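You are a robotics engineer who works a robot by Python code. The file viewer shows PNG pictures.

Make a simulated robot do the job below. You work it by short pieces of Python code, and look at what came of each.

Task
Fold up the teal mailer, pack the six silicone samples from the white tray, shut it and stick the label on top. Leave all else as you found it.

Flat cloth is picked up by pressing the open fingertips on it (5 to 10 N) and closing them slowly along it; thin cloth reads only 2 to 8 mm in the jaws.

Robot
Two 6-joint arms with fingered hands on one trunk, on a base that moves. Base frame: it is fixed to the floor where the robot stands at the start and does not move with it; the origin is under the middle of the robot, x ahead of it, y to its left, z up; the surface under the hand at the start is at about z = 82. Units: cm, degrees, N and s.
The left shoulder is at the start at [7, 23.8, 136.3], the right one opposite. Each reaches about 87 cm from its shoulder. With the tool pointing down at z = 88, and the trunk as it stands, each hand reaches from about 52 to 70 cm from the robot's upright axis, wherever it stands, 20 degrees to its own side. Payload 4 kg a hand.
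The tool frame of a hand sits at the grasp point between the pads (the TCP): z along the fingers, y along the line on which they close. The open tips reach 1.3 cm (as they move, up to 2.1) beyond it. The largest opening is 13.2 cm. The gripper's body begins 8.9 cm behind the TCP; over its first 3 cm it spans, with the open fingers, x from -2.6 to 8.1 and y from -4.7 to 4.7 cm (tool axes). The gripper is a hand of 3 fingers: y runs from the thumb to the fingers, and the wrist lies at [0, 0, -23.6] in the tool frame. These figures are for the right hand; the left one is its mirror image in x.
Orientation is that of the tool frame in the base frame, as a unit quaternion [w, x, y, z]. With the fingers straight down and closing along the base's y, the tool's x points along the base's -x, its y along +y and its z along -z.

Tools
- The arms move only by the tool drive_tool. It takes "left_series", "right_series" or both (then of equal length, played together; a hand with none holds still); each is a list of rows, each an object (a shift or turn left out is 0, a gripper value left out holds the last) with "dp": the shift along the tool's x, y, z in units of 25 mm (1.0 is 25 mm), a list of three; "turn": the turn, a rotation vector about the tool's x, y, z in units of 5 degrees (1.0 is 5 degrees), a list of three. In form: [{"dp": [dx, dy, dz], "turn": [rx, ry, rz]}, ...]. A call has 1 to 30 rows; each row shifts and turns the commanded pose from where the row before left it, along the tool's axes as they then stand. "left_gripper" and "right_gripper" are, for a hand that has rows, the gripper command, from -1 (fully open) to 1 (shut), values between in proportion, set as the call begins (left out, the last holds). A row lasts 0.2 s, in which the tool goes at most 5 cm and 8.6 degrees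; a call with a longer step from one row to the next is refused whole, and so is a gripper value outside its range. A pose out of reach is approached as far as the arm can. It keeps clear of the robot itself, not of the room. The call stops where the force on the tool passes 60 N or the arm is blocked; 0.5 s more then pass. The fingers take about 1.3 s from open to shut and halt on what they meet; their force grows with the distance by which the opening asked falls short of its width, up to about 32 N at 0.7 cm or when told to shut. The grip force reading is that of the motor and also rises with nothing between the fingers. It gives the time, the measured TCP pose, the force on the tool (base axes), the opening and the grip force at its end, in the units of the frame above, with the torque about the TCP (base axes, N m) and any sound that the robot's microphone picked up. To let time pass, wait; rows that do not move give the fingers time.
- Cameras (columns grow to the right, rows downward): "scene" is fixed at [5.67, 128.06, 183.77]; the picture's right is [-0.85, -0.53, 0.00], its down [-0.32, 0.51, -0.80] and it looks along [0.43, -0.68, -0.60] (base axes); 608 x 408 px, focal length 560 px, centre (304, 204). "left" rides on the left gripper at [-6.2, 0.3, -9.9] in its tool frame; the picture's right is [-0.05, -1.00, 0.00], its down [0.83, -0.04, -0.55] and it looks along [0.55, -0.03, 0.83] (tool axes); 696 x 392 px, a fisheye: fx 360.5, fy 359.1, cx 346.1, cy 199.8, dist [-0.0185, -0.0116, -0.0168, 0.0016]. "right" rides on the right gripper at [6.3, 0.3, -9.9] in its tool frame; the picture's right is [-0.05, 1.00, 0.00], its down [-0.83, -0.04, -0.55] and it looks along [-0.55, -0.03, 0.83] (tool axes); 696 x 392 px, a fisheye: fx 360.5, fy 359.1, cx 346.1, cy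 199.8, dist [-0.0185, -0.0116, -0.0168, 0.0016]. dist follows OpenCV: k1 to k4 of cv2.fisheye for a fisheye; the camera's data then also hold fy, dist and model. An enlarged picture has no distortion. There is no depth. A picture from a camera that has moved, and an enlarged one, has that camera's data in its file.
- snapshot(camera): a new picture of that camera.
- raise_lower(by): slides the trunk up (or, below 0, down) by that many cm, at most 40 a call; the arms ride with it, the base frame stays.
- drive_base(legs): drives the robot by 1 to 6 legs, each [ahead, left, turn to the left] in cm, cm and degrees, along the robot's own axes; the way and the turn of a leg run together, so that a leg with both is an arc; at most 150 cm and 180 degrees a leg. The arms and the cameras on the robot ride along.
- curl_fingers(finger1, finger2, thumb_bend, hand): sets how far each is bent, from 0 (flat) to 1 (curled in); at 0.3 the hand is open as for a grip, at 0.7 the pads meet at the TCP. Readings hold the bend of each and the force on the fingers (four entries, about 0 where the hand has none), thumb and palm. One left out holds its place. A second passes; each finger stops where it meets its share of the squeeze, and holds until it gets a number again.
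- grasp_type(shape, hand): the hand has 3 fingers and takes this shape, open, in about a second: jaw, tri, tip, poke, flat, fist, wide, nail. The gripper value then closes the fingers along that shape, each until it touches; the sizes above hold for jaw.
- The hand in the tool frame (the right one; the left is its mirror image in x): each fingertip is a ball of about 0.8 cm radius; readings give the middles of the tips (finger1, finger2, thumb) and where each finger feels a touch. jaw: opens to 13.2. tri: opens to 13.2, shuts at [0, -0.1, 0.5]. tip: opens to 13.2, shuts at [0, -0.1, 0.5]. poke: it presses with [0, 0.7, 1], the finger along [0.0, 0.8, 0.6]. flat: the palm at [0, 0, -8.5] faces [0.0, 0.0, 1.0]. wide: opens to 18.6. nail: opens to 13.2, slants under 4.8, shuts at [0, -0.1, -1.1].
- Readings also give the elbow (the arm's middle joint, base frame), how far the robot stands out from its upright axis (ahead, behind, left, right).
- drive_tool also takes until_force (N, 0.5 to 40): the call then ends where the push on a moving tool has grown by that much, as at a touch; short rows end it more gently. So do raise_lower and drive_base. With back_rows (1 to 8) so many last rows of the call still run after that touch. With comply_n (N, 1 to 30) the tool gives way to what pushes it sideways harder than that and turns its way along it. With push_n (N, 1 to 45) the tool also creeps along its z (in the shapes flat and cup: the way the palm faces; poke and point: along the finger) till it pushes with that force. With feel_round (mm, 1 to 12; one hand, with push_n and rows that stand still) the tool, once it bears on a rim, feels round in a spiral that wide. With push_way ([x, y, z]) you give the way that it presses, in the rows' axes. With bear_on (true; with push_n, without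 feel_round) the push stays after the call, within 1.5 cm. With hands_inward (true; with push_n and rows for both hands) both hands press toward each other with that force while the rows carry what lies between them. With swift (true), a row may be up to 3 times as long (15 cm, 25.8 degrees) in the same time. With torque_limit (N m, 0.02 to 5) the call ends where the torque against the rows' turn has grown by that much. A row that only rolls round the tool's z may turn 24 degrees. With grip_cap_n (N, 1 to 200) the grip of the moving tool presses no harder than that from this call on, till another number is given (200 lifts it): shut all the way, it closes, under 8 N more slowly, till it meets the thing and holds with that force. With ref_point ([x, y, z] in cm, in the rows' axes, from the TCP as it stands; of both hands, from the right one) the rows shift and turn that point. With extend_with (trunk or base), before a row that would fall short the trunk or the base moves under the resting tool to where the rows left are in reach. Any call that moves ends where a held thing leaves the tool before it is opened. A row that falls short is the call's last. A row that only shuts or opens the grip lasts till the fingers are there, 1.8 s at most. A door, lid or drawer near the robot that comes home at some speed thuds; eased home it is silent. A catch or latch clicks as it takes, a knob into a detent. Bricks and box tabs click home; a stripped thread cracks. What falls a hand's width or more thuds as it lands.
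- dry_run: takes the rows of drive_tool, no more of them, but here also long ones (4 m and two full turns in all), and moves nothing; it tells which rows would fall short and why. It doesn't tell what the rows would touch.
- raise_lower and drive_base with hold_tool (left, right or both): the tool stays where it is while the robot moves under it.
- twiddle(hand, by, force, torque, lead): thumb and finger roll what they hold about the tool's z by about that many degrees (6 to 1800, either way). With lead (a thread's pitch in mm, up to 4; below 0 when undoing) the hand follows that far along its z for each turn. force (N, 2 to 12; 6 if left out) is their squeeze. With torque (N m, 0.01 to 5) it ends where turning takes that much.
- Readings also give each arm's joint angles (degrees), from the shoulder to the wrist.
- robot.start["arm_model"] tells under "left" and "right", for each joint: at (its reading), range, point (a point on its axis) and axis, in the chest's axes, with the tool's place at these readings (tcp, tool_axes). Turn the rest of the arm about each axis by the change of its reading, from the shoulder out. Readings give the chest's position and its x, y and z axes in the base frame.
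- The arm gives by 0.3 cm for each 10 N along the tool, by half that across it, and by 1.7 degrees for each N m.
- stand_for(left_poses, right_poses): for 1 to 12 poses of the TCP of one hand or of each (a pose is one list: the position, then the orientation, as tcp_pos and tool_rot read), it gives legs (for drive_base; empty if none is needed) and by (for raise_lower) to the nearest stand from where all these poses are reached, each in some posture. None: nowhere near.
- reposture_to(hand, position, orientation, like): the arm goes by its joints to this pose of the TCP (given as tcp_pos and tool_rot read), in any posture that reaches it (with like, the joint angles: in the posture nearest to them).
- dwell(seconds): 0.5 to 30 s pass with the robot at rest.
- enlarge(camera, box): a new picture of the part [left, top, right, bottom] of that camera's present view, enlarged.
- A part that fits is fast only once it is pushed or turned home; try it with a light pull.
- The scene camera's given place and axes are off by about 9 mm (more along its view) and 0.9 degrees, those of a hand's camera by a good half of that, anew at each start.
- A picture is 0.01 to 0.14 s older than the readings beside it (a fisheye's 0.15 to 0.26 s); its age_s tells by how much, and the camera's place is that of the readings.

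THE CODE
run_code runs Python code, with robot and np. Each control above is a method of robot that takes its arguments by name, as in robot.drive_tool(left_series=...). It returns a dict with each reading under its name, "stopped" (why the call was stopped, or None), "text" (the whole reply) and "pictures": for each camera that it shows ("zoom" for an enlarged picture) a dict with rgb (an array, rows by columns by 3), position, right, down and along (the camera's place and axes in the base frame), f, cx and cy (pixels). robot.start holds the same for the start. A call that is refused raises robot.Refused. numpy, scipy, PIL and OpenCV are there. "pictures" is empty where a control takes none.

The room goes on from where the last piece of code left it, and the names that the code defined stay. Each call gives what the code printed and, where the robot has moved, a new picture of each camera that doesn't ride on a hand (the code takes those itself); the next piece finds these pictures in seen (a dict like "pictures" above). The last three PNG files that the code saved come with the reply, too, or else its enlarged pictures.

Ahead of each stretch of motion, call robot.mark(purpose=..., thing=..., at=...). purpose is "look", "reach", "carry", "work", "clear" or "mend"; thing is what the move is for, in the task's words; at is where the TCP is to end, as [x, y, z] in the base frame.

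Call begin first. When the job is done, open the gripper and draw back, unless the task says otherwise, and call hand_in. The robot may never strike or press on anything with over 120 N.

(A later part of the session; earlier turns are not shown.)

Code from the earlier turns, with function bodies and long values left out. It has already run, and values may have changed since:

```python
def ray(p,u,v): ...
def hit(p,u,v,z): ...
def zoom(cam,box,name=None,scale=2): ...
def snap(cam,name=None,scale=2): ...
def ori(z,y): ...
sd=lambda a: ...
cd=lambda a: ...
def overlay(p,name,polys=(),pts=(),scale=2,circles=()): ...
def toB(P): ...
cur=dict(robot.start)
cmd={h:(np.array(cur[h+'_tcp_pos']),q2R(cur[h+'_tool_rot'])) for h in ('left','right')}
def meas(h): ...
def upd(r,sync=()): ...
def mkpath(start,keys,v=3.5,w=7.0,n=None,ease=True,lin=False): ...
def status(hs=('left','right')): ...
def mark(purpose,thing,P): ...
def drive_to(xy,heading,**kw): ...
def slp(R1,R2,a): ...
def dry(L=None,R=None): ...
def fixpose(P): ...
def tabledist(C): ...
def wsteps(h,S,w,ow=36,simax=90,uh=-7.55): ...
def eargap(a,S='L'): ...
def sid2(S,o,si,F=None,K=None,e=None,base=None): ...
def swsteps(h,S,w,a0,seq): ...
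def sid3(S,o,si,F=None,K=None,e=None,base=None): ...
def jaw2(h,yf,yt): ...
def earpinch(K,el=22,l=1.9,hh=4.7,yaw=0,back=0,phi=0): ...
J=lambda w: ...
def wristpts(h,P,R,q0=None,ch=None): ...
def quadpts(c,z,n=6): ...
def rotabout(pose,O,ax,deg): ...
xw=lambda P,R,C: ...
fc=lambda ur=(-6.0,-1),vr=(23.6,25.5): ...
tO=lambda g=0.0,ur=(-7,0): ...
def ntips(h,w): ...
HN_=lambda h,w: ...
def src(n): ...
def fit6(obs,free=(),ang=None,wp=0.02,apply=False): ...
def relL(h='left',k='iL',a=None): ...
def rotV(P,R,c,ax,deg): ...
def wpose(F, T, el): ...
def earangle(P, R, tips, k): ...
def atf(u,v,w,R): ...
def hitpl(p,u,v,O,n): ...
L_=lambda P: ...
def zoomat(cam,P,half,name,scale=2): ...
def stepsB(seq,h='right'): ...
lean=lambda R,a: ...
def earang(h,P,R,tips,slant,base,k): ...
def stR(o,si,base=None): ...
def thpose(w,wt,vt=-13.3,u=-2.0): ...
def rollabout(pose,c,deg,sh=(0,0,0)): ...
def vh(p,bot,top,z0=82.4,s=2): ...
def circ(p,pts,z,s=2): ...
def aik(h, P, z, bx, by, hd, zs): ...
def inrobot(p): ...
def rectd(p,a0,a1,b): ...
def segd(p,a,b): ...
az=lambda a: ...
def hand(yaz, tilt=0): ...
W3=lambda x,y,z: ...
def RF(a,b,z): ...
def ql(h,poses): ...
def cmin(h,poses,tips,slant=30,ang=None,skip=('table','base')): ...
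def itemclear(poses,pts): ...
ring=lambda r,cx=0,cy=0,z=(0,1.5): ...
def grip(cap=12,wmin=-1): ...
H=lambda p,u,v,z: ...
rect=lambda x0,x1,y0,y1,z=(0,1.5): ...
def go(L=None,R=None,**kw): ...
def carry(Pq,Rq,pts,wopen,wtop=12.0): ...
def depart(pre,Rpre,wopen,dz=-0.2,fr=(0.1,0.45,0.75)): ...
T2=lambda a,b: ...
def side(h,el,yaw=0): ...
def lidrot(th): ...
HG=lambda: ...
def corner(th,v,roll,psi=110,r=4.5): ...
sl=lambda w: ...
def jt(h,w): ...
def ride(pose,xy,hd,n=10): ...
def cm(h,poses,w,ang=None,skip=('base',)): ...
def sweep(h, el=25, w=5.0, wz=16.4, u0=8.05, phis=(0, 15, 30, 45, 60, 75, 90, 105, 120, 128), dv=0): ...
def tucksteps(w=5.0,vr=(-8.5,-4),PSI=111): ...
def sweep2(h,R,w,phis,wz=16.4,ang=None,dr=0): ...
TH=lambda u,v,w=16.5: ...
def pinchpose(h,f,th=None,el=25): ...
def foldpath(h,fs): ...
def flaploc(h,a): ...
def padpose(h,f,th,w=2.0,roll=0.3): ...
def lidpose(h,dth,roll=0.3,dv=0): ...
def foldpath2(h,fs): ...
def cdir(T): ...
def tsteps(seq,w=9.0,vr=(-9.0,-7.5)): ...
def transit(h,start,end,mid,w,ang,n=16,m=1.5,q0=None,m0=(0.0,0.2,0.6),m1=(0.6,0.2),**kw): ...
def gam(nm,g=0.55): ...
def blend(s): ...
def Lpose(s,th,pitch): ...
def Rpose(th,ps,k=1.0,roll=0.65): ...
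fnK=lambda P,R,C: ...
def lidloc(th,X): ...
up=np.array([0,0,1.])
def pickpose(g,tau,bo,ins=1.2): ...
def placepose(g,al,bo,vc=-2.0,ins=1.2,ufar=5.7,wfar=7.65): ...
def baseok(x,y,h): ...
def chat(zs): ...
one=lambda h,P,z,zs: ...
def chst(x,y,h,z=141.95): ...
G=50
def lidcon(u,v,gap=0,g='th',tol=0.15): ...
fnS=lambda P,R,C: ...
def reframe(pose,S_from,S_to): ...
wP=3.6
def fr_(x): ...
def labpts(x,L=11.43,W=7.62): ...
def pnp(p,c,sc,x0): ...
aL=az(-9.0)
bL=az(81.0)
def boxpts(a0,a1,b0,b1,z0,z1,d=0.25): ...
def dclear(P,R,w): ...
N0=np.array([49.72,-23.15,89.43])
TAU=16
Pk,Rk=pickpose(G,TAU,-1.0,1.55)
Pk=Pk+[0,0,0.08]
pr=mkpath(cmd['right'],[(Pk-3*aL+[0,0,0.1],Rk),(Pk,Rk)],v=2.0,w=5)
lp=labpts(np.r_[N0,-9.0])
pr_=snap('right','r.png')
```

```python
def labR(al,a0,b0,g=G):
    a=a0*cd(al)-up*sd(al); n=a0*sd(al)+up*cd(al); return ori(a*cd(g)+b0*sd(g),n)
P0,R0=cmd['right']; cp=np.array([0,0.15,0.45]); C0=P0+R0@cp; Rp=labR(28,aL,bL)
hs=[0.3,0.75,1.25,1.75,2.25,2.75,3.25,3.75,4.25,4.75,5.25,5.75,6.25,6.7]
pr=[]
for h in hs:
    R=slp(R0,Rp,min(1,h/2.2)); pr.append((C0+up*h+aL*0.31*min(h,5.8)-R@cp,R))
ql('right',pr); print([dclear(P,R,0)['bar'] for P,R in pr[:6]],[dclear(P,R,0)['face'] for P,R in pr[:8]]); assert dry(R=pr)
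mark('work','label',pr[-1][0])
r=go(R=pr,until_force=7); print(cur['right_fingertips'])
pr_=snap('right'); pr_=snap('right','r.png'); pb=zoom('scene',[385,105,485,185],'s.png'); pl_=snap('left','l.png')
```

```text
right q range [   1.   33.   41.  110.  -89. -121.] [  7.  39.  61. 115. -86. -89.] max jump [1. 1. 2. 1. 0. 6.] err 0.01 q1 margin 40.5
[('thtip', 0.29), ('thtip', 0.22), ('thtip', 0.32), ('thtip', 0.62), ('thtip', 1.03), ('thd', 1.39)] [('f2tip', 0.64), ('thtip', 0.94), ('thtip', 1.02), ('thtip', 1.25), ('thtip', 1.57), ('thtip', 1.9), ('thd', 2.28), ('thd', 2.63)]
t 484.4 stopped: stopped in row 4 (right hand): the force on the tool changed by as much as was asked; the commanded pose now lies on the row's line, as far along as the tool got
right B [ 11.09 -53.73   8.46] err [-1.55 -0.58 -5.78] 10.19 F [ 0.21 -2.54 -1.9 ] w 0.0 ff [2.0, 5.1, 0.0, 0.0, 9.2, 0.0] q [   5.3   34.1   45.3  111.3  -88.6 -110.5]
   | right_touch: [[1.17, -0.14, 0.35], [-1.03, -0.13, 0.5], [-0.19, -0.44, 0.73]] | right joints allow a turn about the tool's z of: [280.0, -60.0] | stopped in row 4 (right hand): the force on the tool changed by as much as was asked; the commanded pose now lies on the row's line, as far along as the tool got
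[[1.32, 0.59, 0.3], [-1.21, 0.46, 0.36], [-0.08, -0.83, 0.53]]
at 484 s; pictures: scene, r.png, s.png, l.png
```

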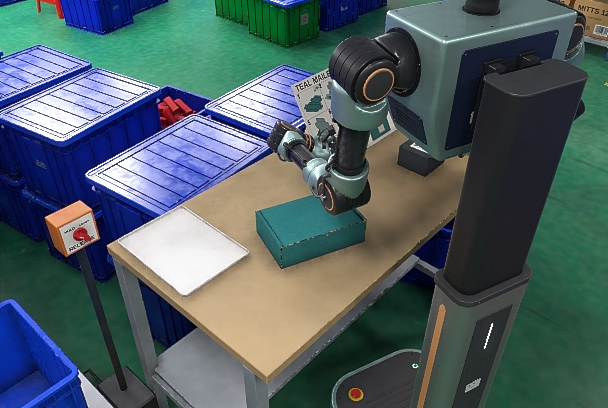

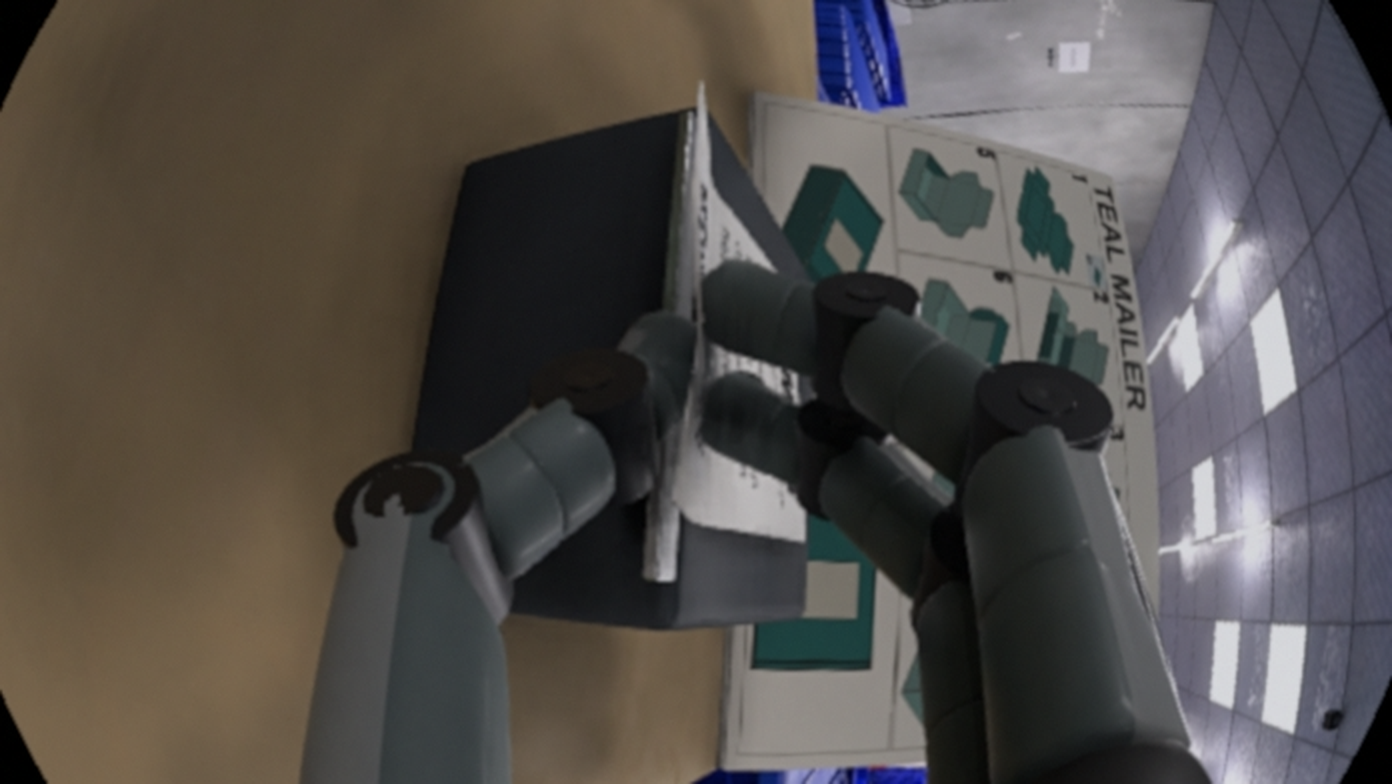

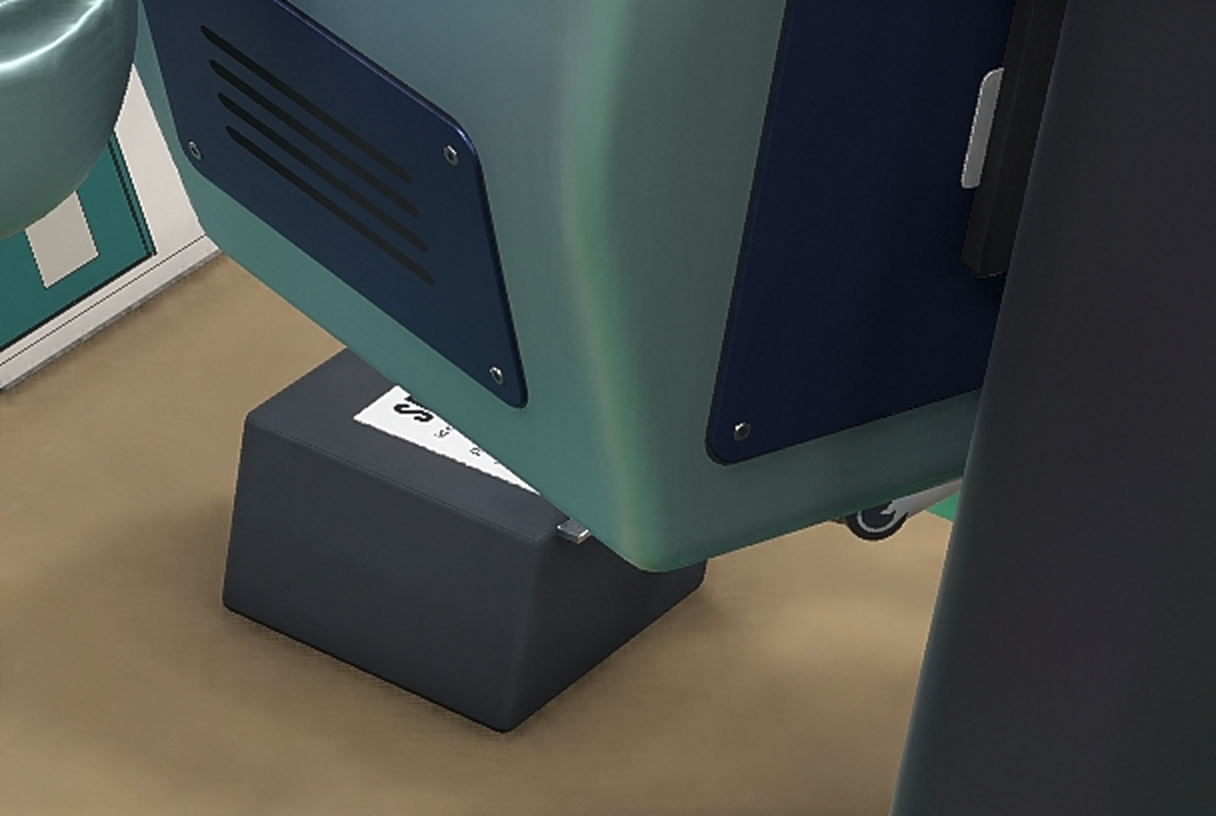

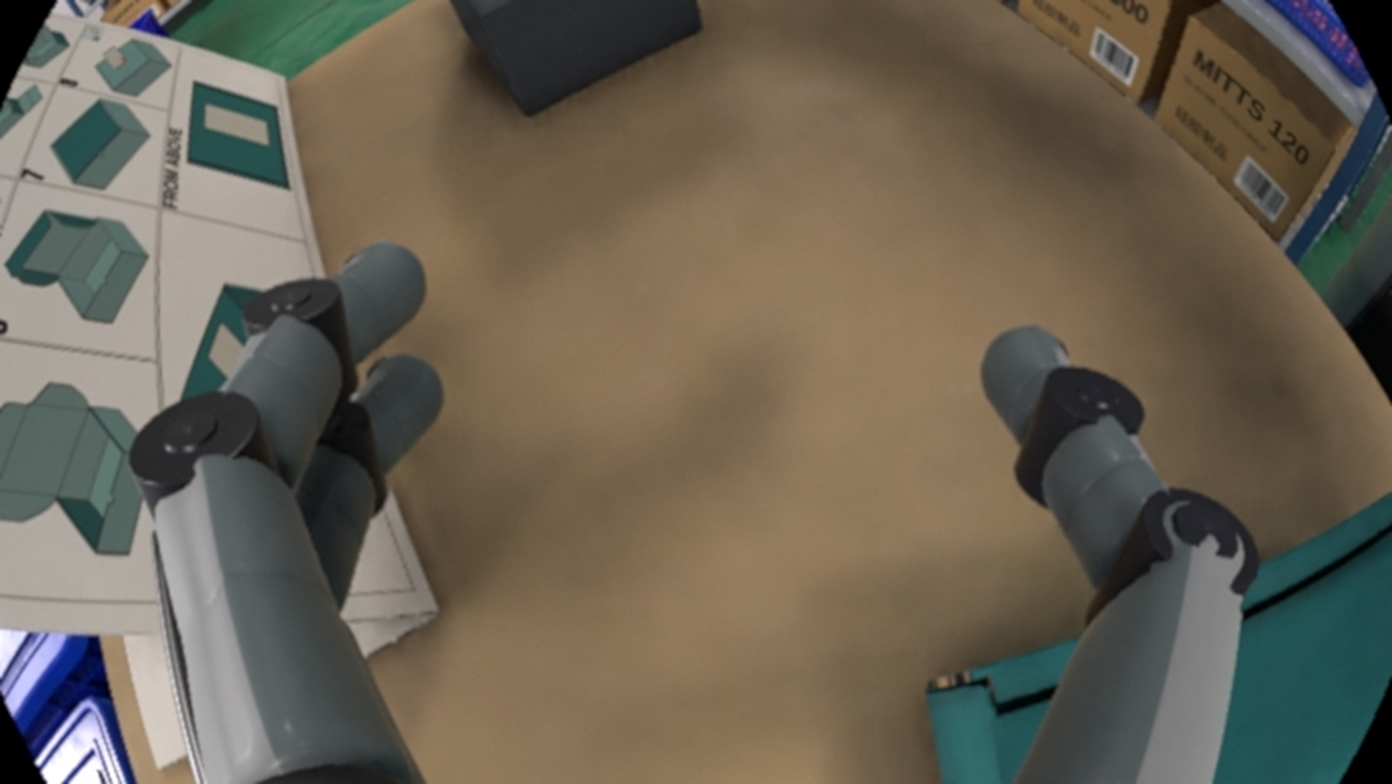

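```python
z1=zoom('right',[290,110,400,220],'a.png',1.5); gam('a.png')
z2=zoom('right',[290,180,420,310],'b.png',1.5); gam('b.png')
z3=zoom('right',[300,30,420,150],'c.png',1.3); gam('c.png')
P,R=meas('right'); M=np.stack([aL,bL,up],1)
print([((P+R@np.array(t)-N0)@M).round(2) for t in cur['right_fingertips']],[((P+R@np.array(t)-N0)@M).round(2) for t in cur['right_touch']])
print(np.array(cur['right_wrist_force'])@M,np.array(cur['right_torque'])@M,(M.T@R).T.round(2))
```

```text
[array([ 0.81, -0.14,  1.87]), array([ 2.65, -1.76,  1.24]), array([ 1.49, -1.03,  0.2 ])] [array([ 0.7 , -0.27,  1.14]), array([ 2.4 , -1.6 ,  0.68]), array([ 1.82, -0.91,  0.49])]
[-0.73 -2.44 -1.9 ] [-0.05  0.05 -0.02] [[-0.73  0.65  0.19]
 [ 0.34  0.1   0.94]
 [ 0.59  0.75 -0.3 ]]
at 484 s; pictures: a.png, b.png, c.png
```

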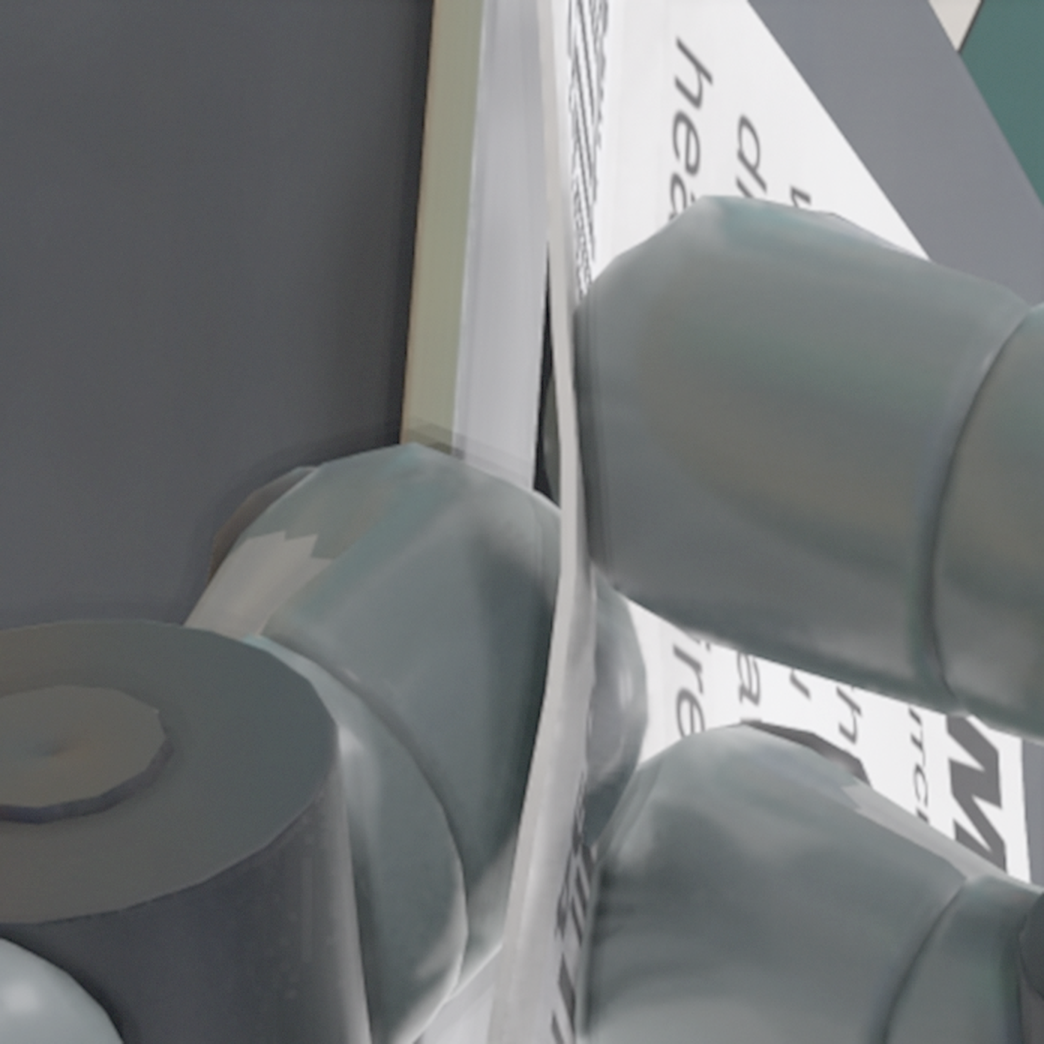

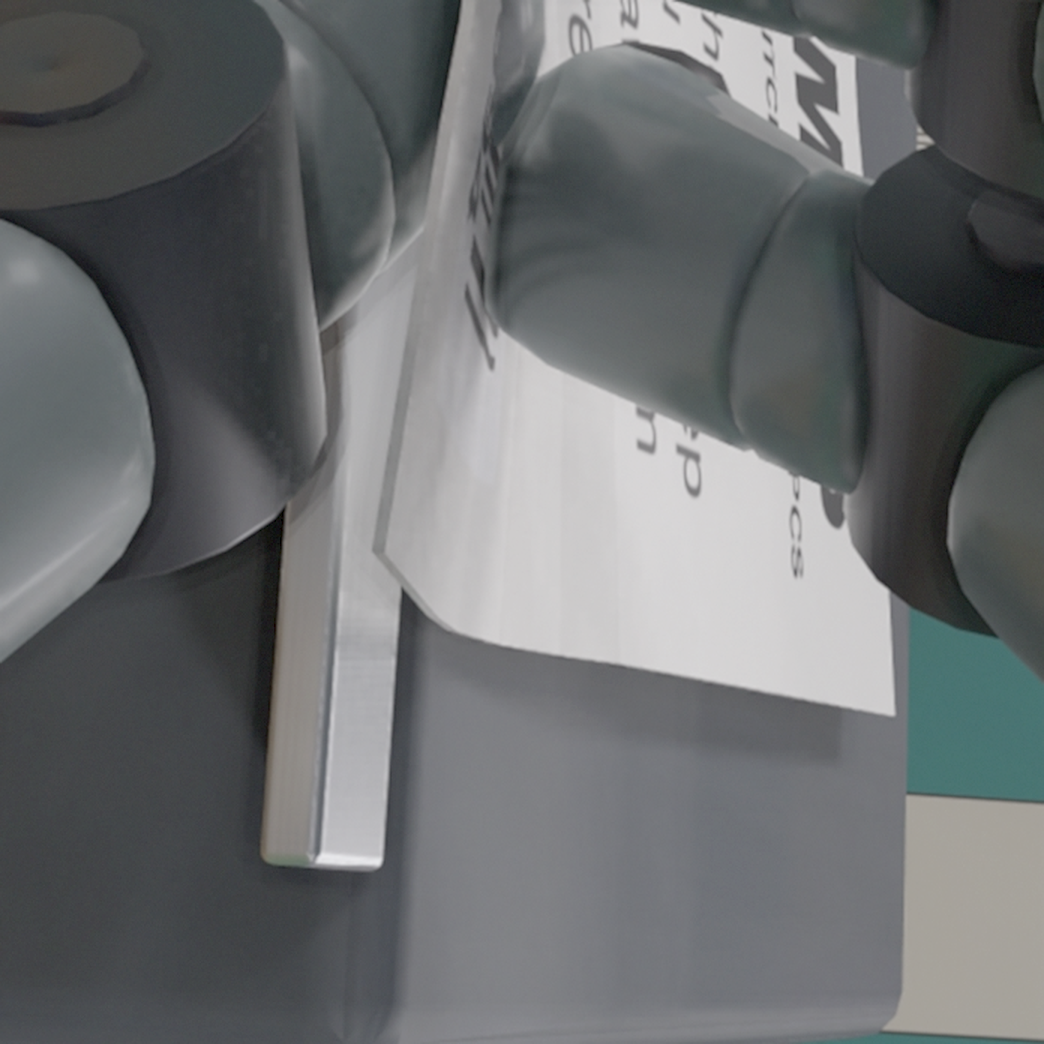

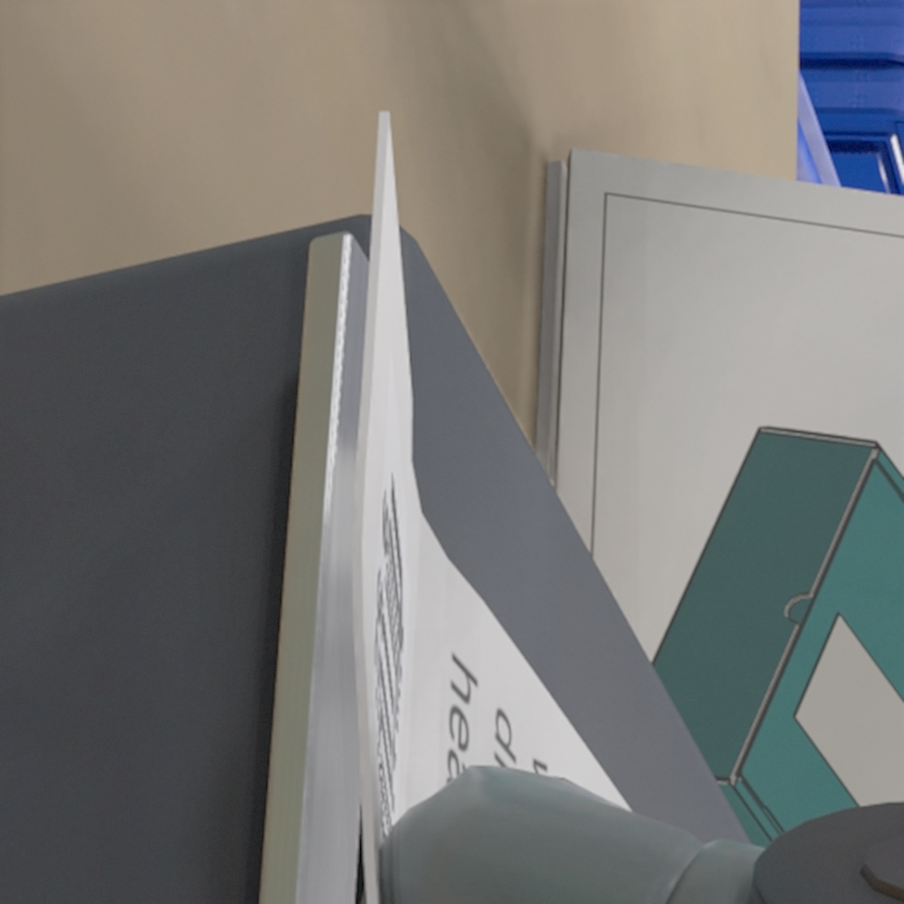

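```python
def onb(p,u,v,sc,b):
    d=ray(p,u/sc,v/sc); t=(b-(p['position']-N0)@bL)/(d@bL); return ((p['position']+t*d-N0)@M).round(2)
def ona(p,u,v,sc,a):
    d=ray(p,u/sc,v/sc); t=(a-(p['position']-N0)@aL)/(d@aL); return ((p['position']+t*d-N0)@M).round(2)
print('cam',((z2['position']-N0)@M).round(2))
print('far right',ona(z2,895,715,1.5,11.43),onb(z2,895,715,1.5,-3.81))
print('right edge',[onb(z2,u,v,1.5,-3.81) for u,v in ((378,552),(445,628),(490,642),(630,667))])
print('left edge',[onb(z3,u,v,1.3,3.81) for u,v in ((385,112),(412,410),(414,470),(424,515),(449,558),(485,597),(630,808))])
print('bar right end',[ona(z2,u,v,1.5,a) for u,v,a in ((263,858,2.6),(318,866,2.6),(383,862,3.5))],'left end',[ona(z3,u,v,1.3,a) for u,v,a in ((310,240,2.6),(347,233,2.6))])
z4=zoom('scene',[408,138,440,162],'a.png',1.6)
print(hit(z4,0,0,89.43))
print(cur['text'][:600])
```

```text
cam [-9.39 -4.82  5.43]
far right [11.43 -3.38  0.47] [ 5.19 -3.81  1.96]
right edge [array([-1.31, -3.81,  1.82]), array([ 1.14, -3.81,  1.05]), array([ 1.7 , -3.81,  1.03]), array([ 2.73, -3.81,  1.31])]
left edge [array([-0.1 ,  3.81,  1.23]), array([2.34, 3.81, 0.46]), array([2.95, 3.81, 0.24]), array([3.46, 3.81, 0.12]), array([4.  , 3.81, 0.1 ]), array([4.56, 3.81, 0.17]), array([8.1 , 3.81, 0.23])]
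bar right end [array([ 2.6 , -4.76, -0.41]), array([ 2.6 , -4.78, -0.12]), array([ 3.5 , -4.74, -0.19])] left end [array([ 2.6 ,  5.44, -0.46]), array([ 2.6 ,  5.43, -0.2 ])]
[ 65.21 -24.97  89.43]
time: 484.4
left_tcp_pos: [69.81, 5.29, 95.15]
left_tool_rot: [0.286, 0.811, 0.316, -0.401]
left_wrist_force: [0.3, -1.3, -0.4]
left_torque: [0.0, 0.0, 0.03]
left_gripper_width: 10.02
left_grasp_force: 0.0
left_shape: jaw
left_bend: [0.4, 0.4, 0.4]
left_finger forces: [0.0, 0.1, 0.1, 0.2, 0.0, 0.1]
left_fingertips: [[-1.21, 5.79, 0.52], [1.1, 5.78, 0.55], [0.06, -5.92, 0.34]]
left_joint angles: [6.9, -3.3, 0.0, 83.0, 55.6, -93.2, -16.5]
left_elbow: [53.6, 38.04, 110.54]
right_tcp_pos: [50.9, -24.64, 90.58]
right_tool_rot: [0.182, 0.396, 0.701, 0.564]
right_wrist_force: [-1.1, -2.3, -1.9]
right
at 484 s; pictures: a.png
```

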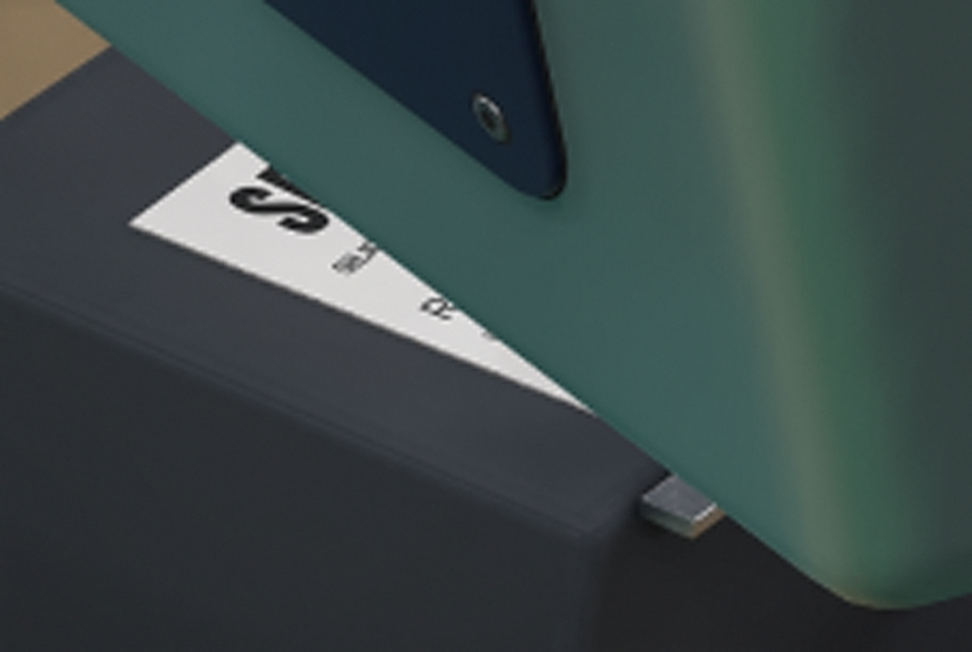

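```python
r=upd(robot.dwell(seconds=0.5)); print([l for l in r['text'].split('\n') if 'right' in l and ('force' in l or 'touch' in l or 'tips' in l or 'torque' in l or 'tcp' in l)])
z2=zoom('right',[290,180,420,310],'b.png',1.5); gam('b.png')
```

```text
['right_tcp_pos: [50.91, -24.66, 90.57]', 'right_wrist_force: [-3.2, -0.9, -0.3]', 'right_mean force: [-1.85, -0.59, -0.23]', 'right_torque: [-0.03, -0.01, 0.03]', 'right_grasp_force: 8.8', 'right_finger forces: [2.3, 5.4, 0.0, 0.0, 9.3, 0.0]', 'right_fingertips: [[1.32, 0.59, 0.3], [-1.21, 0.46, 0.36], [-0.08, -0.83, 0.53]]', 'right_touch: [[1.05, -0.01, 0.28], [-1.12, -0.15, 0.51], [-0.28, -0.43, 0.8]]']
at 485 s; pictures: scene, b.png
```

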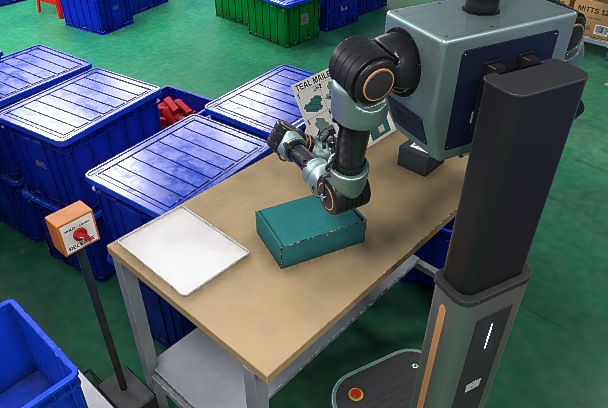

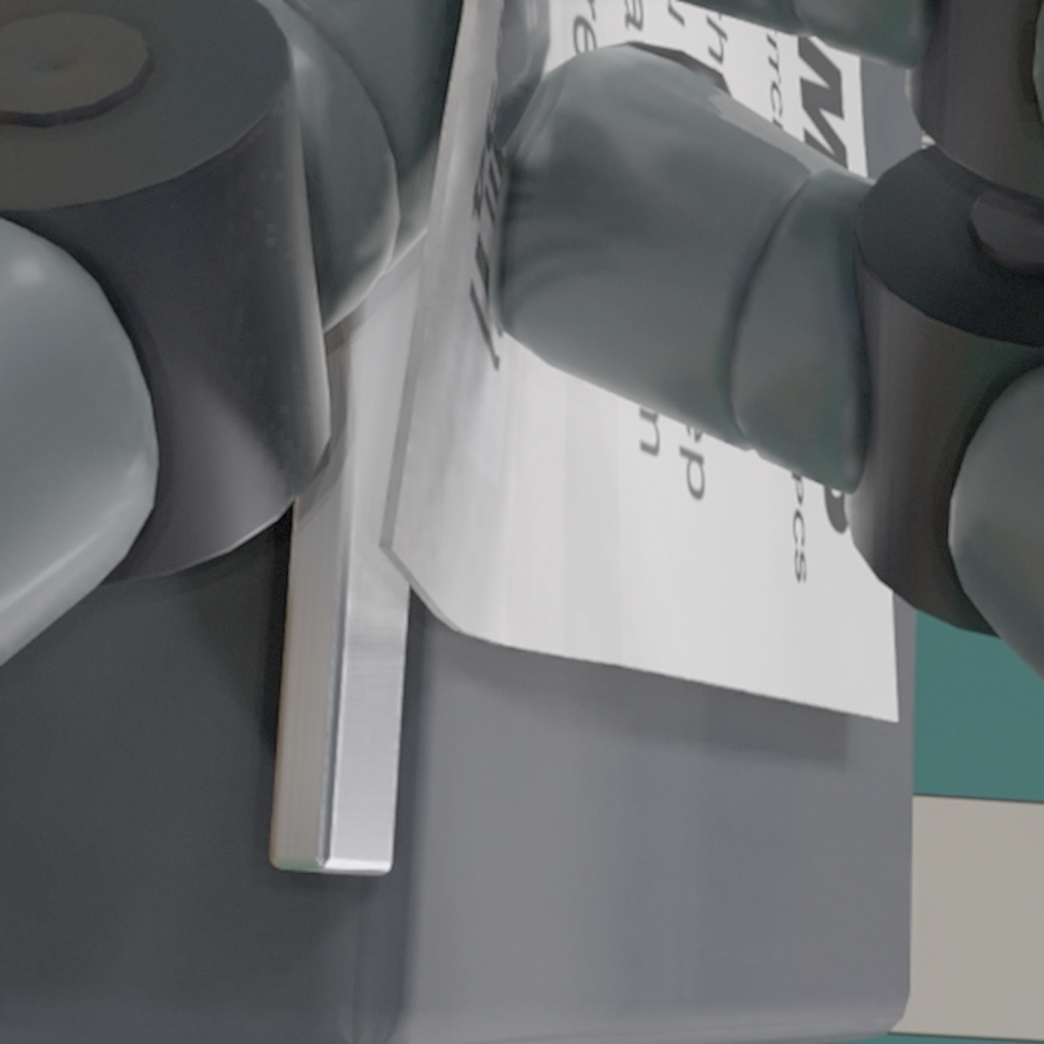

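```python
cmd['right']=meas('right'); P0,R0=cmd['right']; cp=np.array([0,-0.15,0.45]); C0=P0+R0@cp
steps=[(0.15,-0.25),(0.55,-0.35),(1.05,-0.3),(1.55,-0.15),(2.05,0),(2.55,0.15),(3.05,0.3),(3.55,0.4),(4.05,0.5),(4.55,0.55),(5.0,0.55)]
pr=[]
for h,a in steps:
    R=slp(R0,Rp,min(1,h/3.0)); pr.append((C0+up*h+aL*a-R@cp,R))
assert dry(R=pr)
mark('work','label',pr[-1][0])
r=go(R=pr,until_force=8); print(cur['right_fingertips'])
pr_=snap('right'); pr_=snap('right','r.png'); pb=zoom('scene',[385,105,485,185],'s.png'); z2=zoom('right',[240,20,500,330],'b.png',1.5); gam('b.png')
```

```text
t 487.6 stopped: None
right B [ 11.67 -53.39  13.39] err [ 0.01  0.16 -0.05] 0.33 F [-0.29  0.29  0.2 ] w 0.0 ff [3.3, 4.0, 0.0, 0.0, 9.1, 0.1] q [ -0.6  39.1  60.9 115.9 -85.3 -90.2]
   | right_touch: [[1.0, -0.02, 0.18], [-0.95, -0.1, 0.64], [-0.04, -0.01, 0.39]] | right joints allow a turn about the tool's z of: [260.0, -80.0]
[[1.32, 0.59, 0.3], [-1.19, 0.38, 0.46], [0.0, -0.57, 0.46]]
at 488 s; pictures: scene, r.png, s.png, b.png
```

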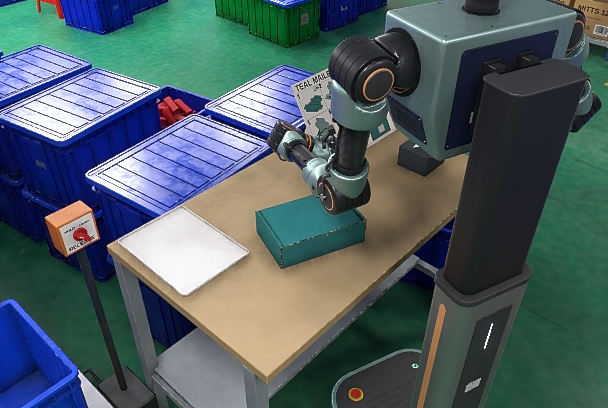

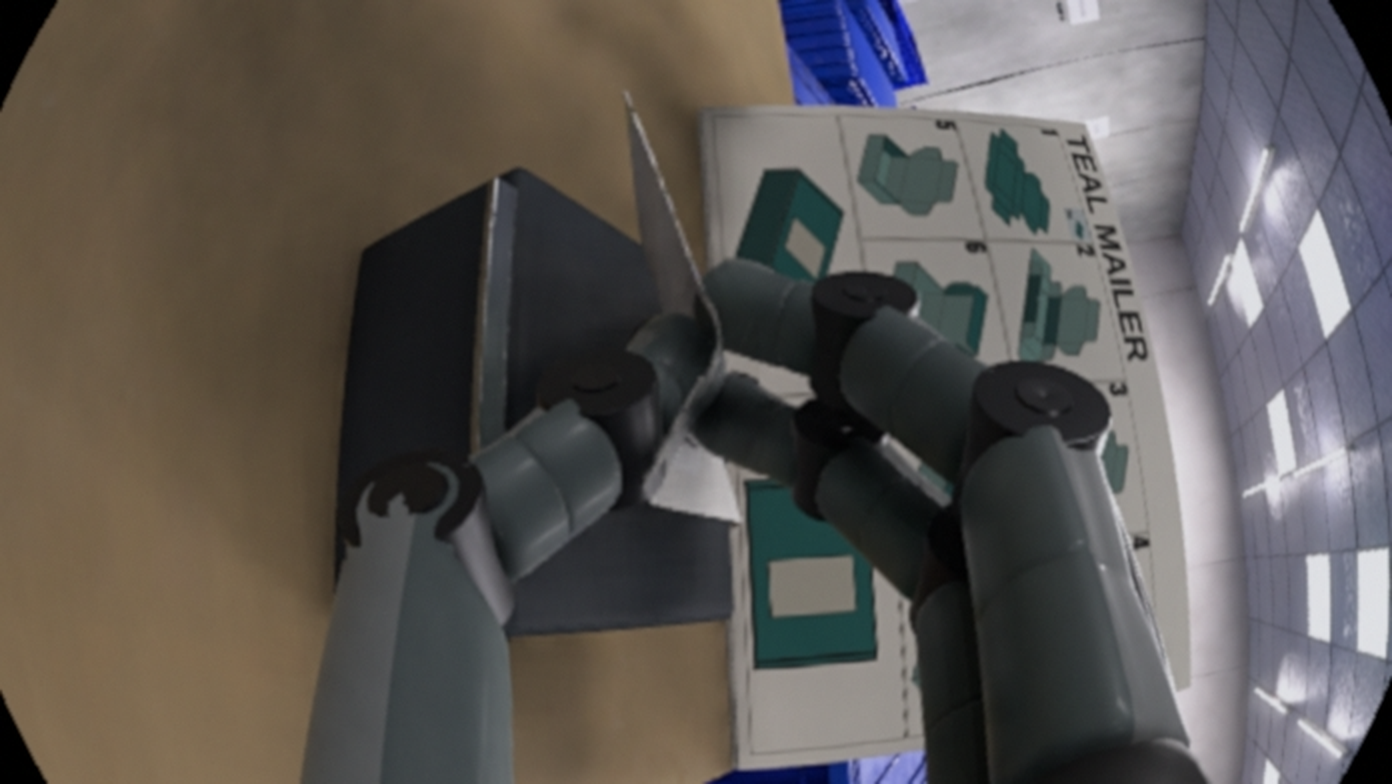

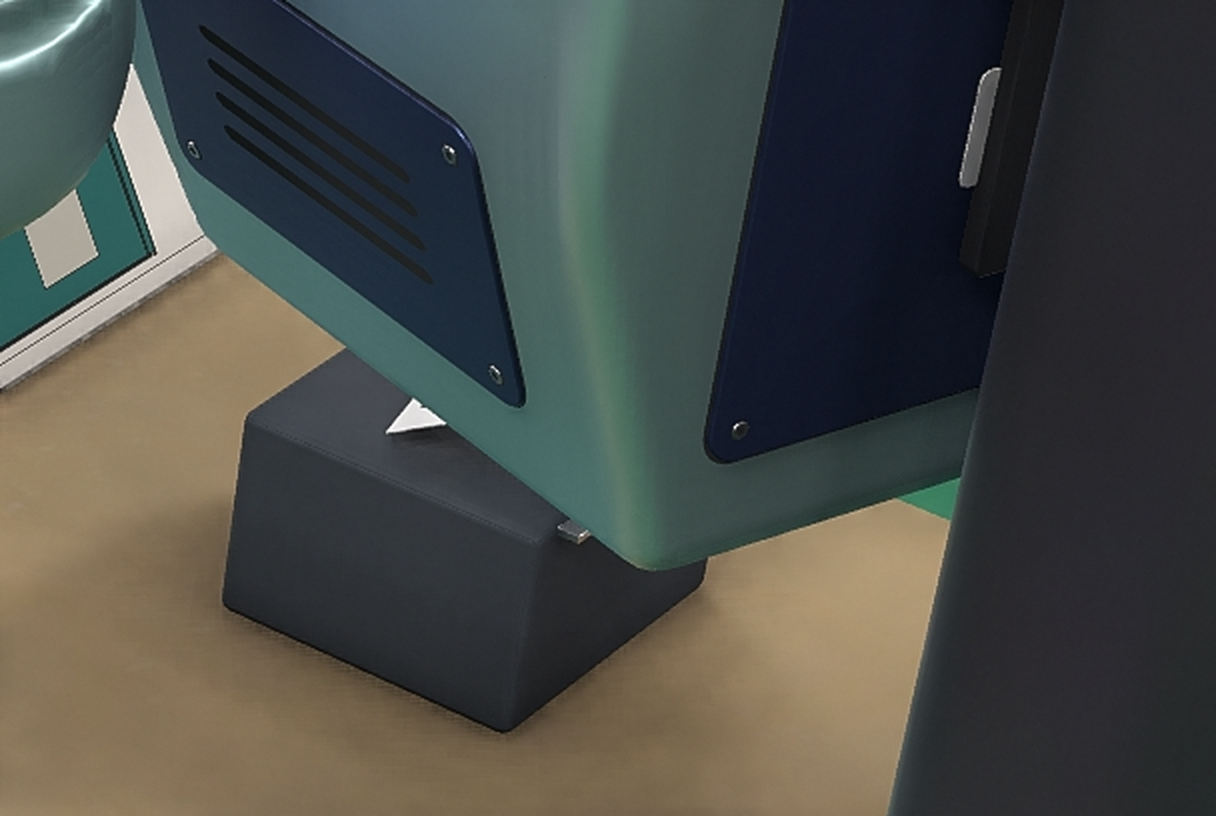

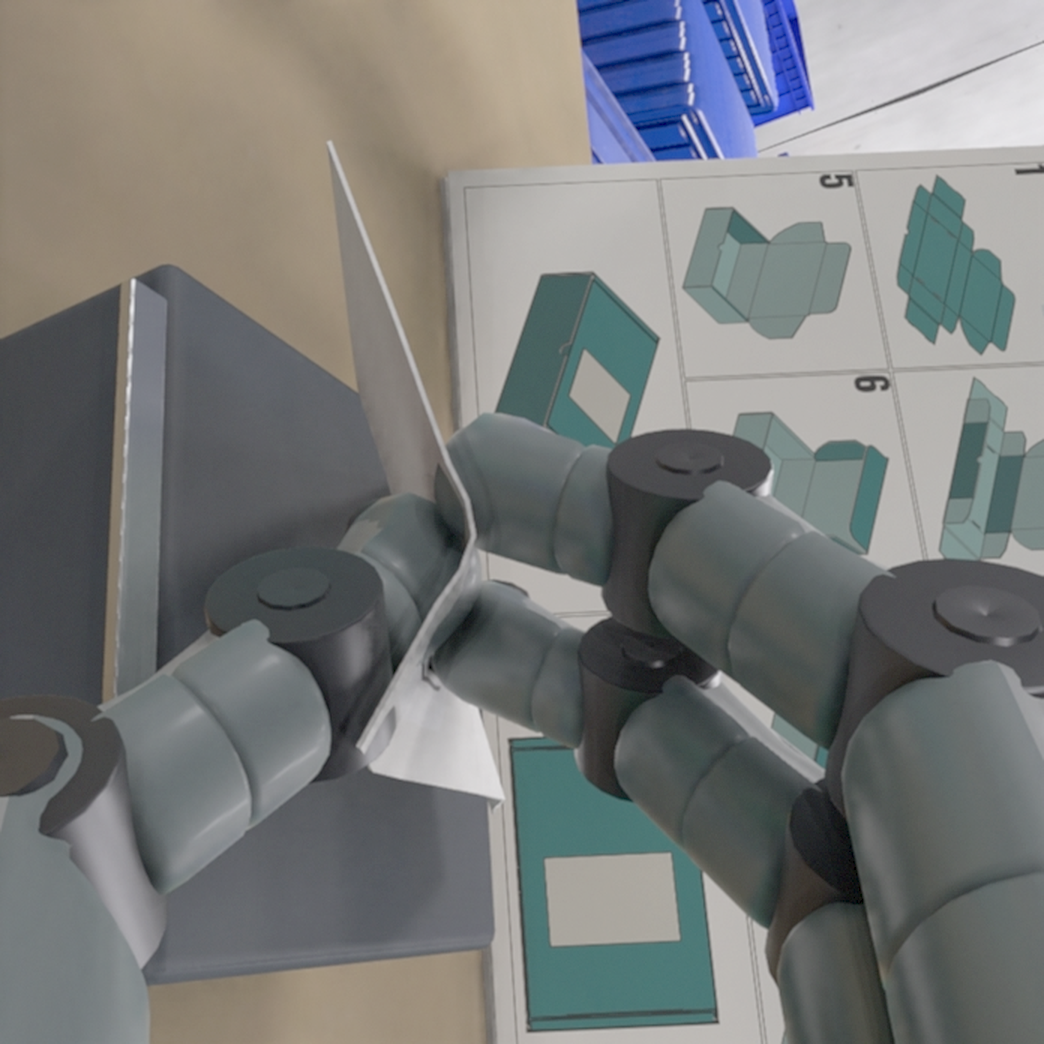

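```python
P0,R0=cmd['right']
pr=mkpath((P0,R0),[(P0+[0.1,1.5,2.2],R0),(P0+[1.5,11,4.0],R0)],v=2.8); ql('right',pr); assert dry(R=pr)
SB=(28.5,48.5,-25.0)
cm('left',ride(meas('left'),SB[:2],SB[2]),10.0); print(toB(ride(meas('left'),SB[:2],SB[2])[-1][0]).round(1),toB(ride(pr[-1],SB[:2],SB[2])[-1][0]).round(1))
print(baseok(np.linspace(31,SB[0],8),np.linspace(25.3,SB[1],8),np.linspace(-28.8,SB[2],8)))
Pp,Rpl=placepose(G,25,-1.0,ins=1.5)
mark('carry','label',Pp)
r=go(R=pr)
if not r['stopped']:
    r=drive_to(SB[:2],SB[2]); status()
pr_=snap('right'); pr_=snap('right','r.png'); pl_=snap('left','l.png'); pb=zoom('scene',[245,120,425,275],'s.png')
```

```text
right q range [-18.  39.  65. 115. -84. -88.] [ -3.  42.  93. 120. -68. -78.] max jump [4. 1. 7. 2. 4. 3.] err 0.0 q1 margin 46.2
left clear {}
[-1.8  3.3 13. ] [ -5.1 -21.9  17.4]
[ True  True  True  True  True  True  True  True]
t 489.2 stopped: None
right B [  7.66 -43.12  17.42] err [ 0.26  0.18 -0.02] 0.51 F [-0.31 -0.07 -0.7 ] w 0.0 ff [3.3, 3.5, 0.0, 0.1, 8.3, 0.0] q [-18.5  39.6  93.7 116.  -67.1 -77.7]
   | right_touch: [[0.98, 0.03, 0.12], [-0.85, -0.2, 0.61], [-0.02, -0.01, 0.49]] | right joints allow a turn about the tool's z of: [250.0, -90.0]
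leg [-12.79  19.57] 3.8000000000000007 -> [27.85, 48.67, -24.8] None
t 491.5 stopped: None
left B [-1.82  3.26 13.21] err [0. 0. 0.] 0.0 F [0.16 0.32 0.3 ] w 10.02 ff [0.1, 0.0, 0.0, 0.0, 0.0, 0.0] q [  7.   -3.3  82.9  55.6 -93.2 -16.5]
right B [ -5.02 -21.71  17.6 ] err [0. 0. 0.] 0.0 F [ 0.46 -0.19 -0.3 ] w 0.0 ff [4.2, 3.5, 0.1, 0.0, 8.9, 0.0] q [-18.4  39.6  93.6 116.  -67.2 -77.8]
   | right_touch: [[0.95, -0.14, 0.07], [-0.86, -0.22, 0.58], [-0.02, -0.12, 0.57]]
at 492 s; pictures: scene, r.png, l.png, s.png
```

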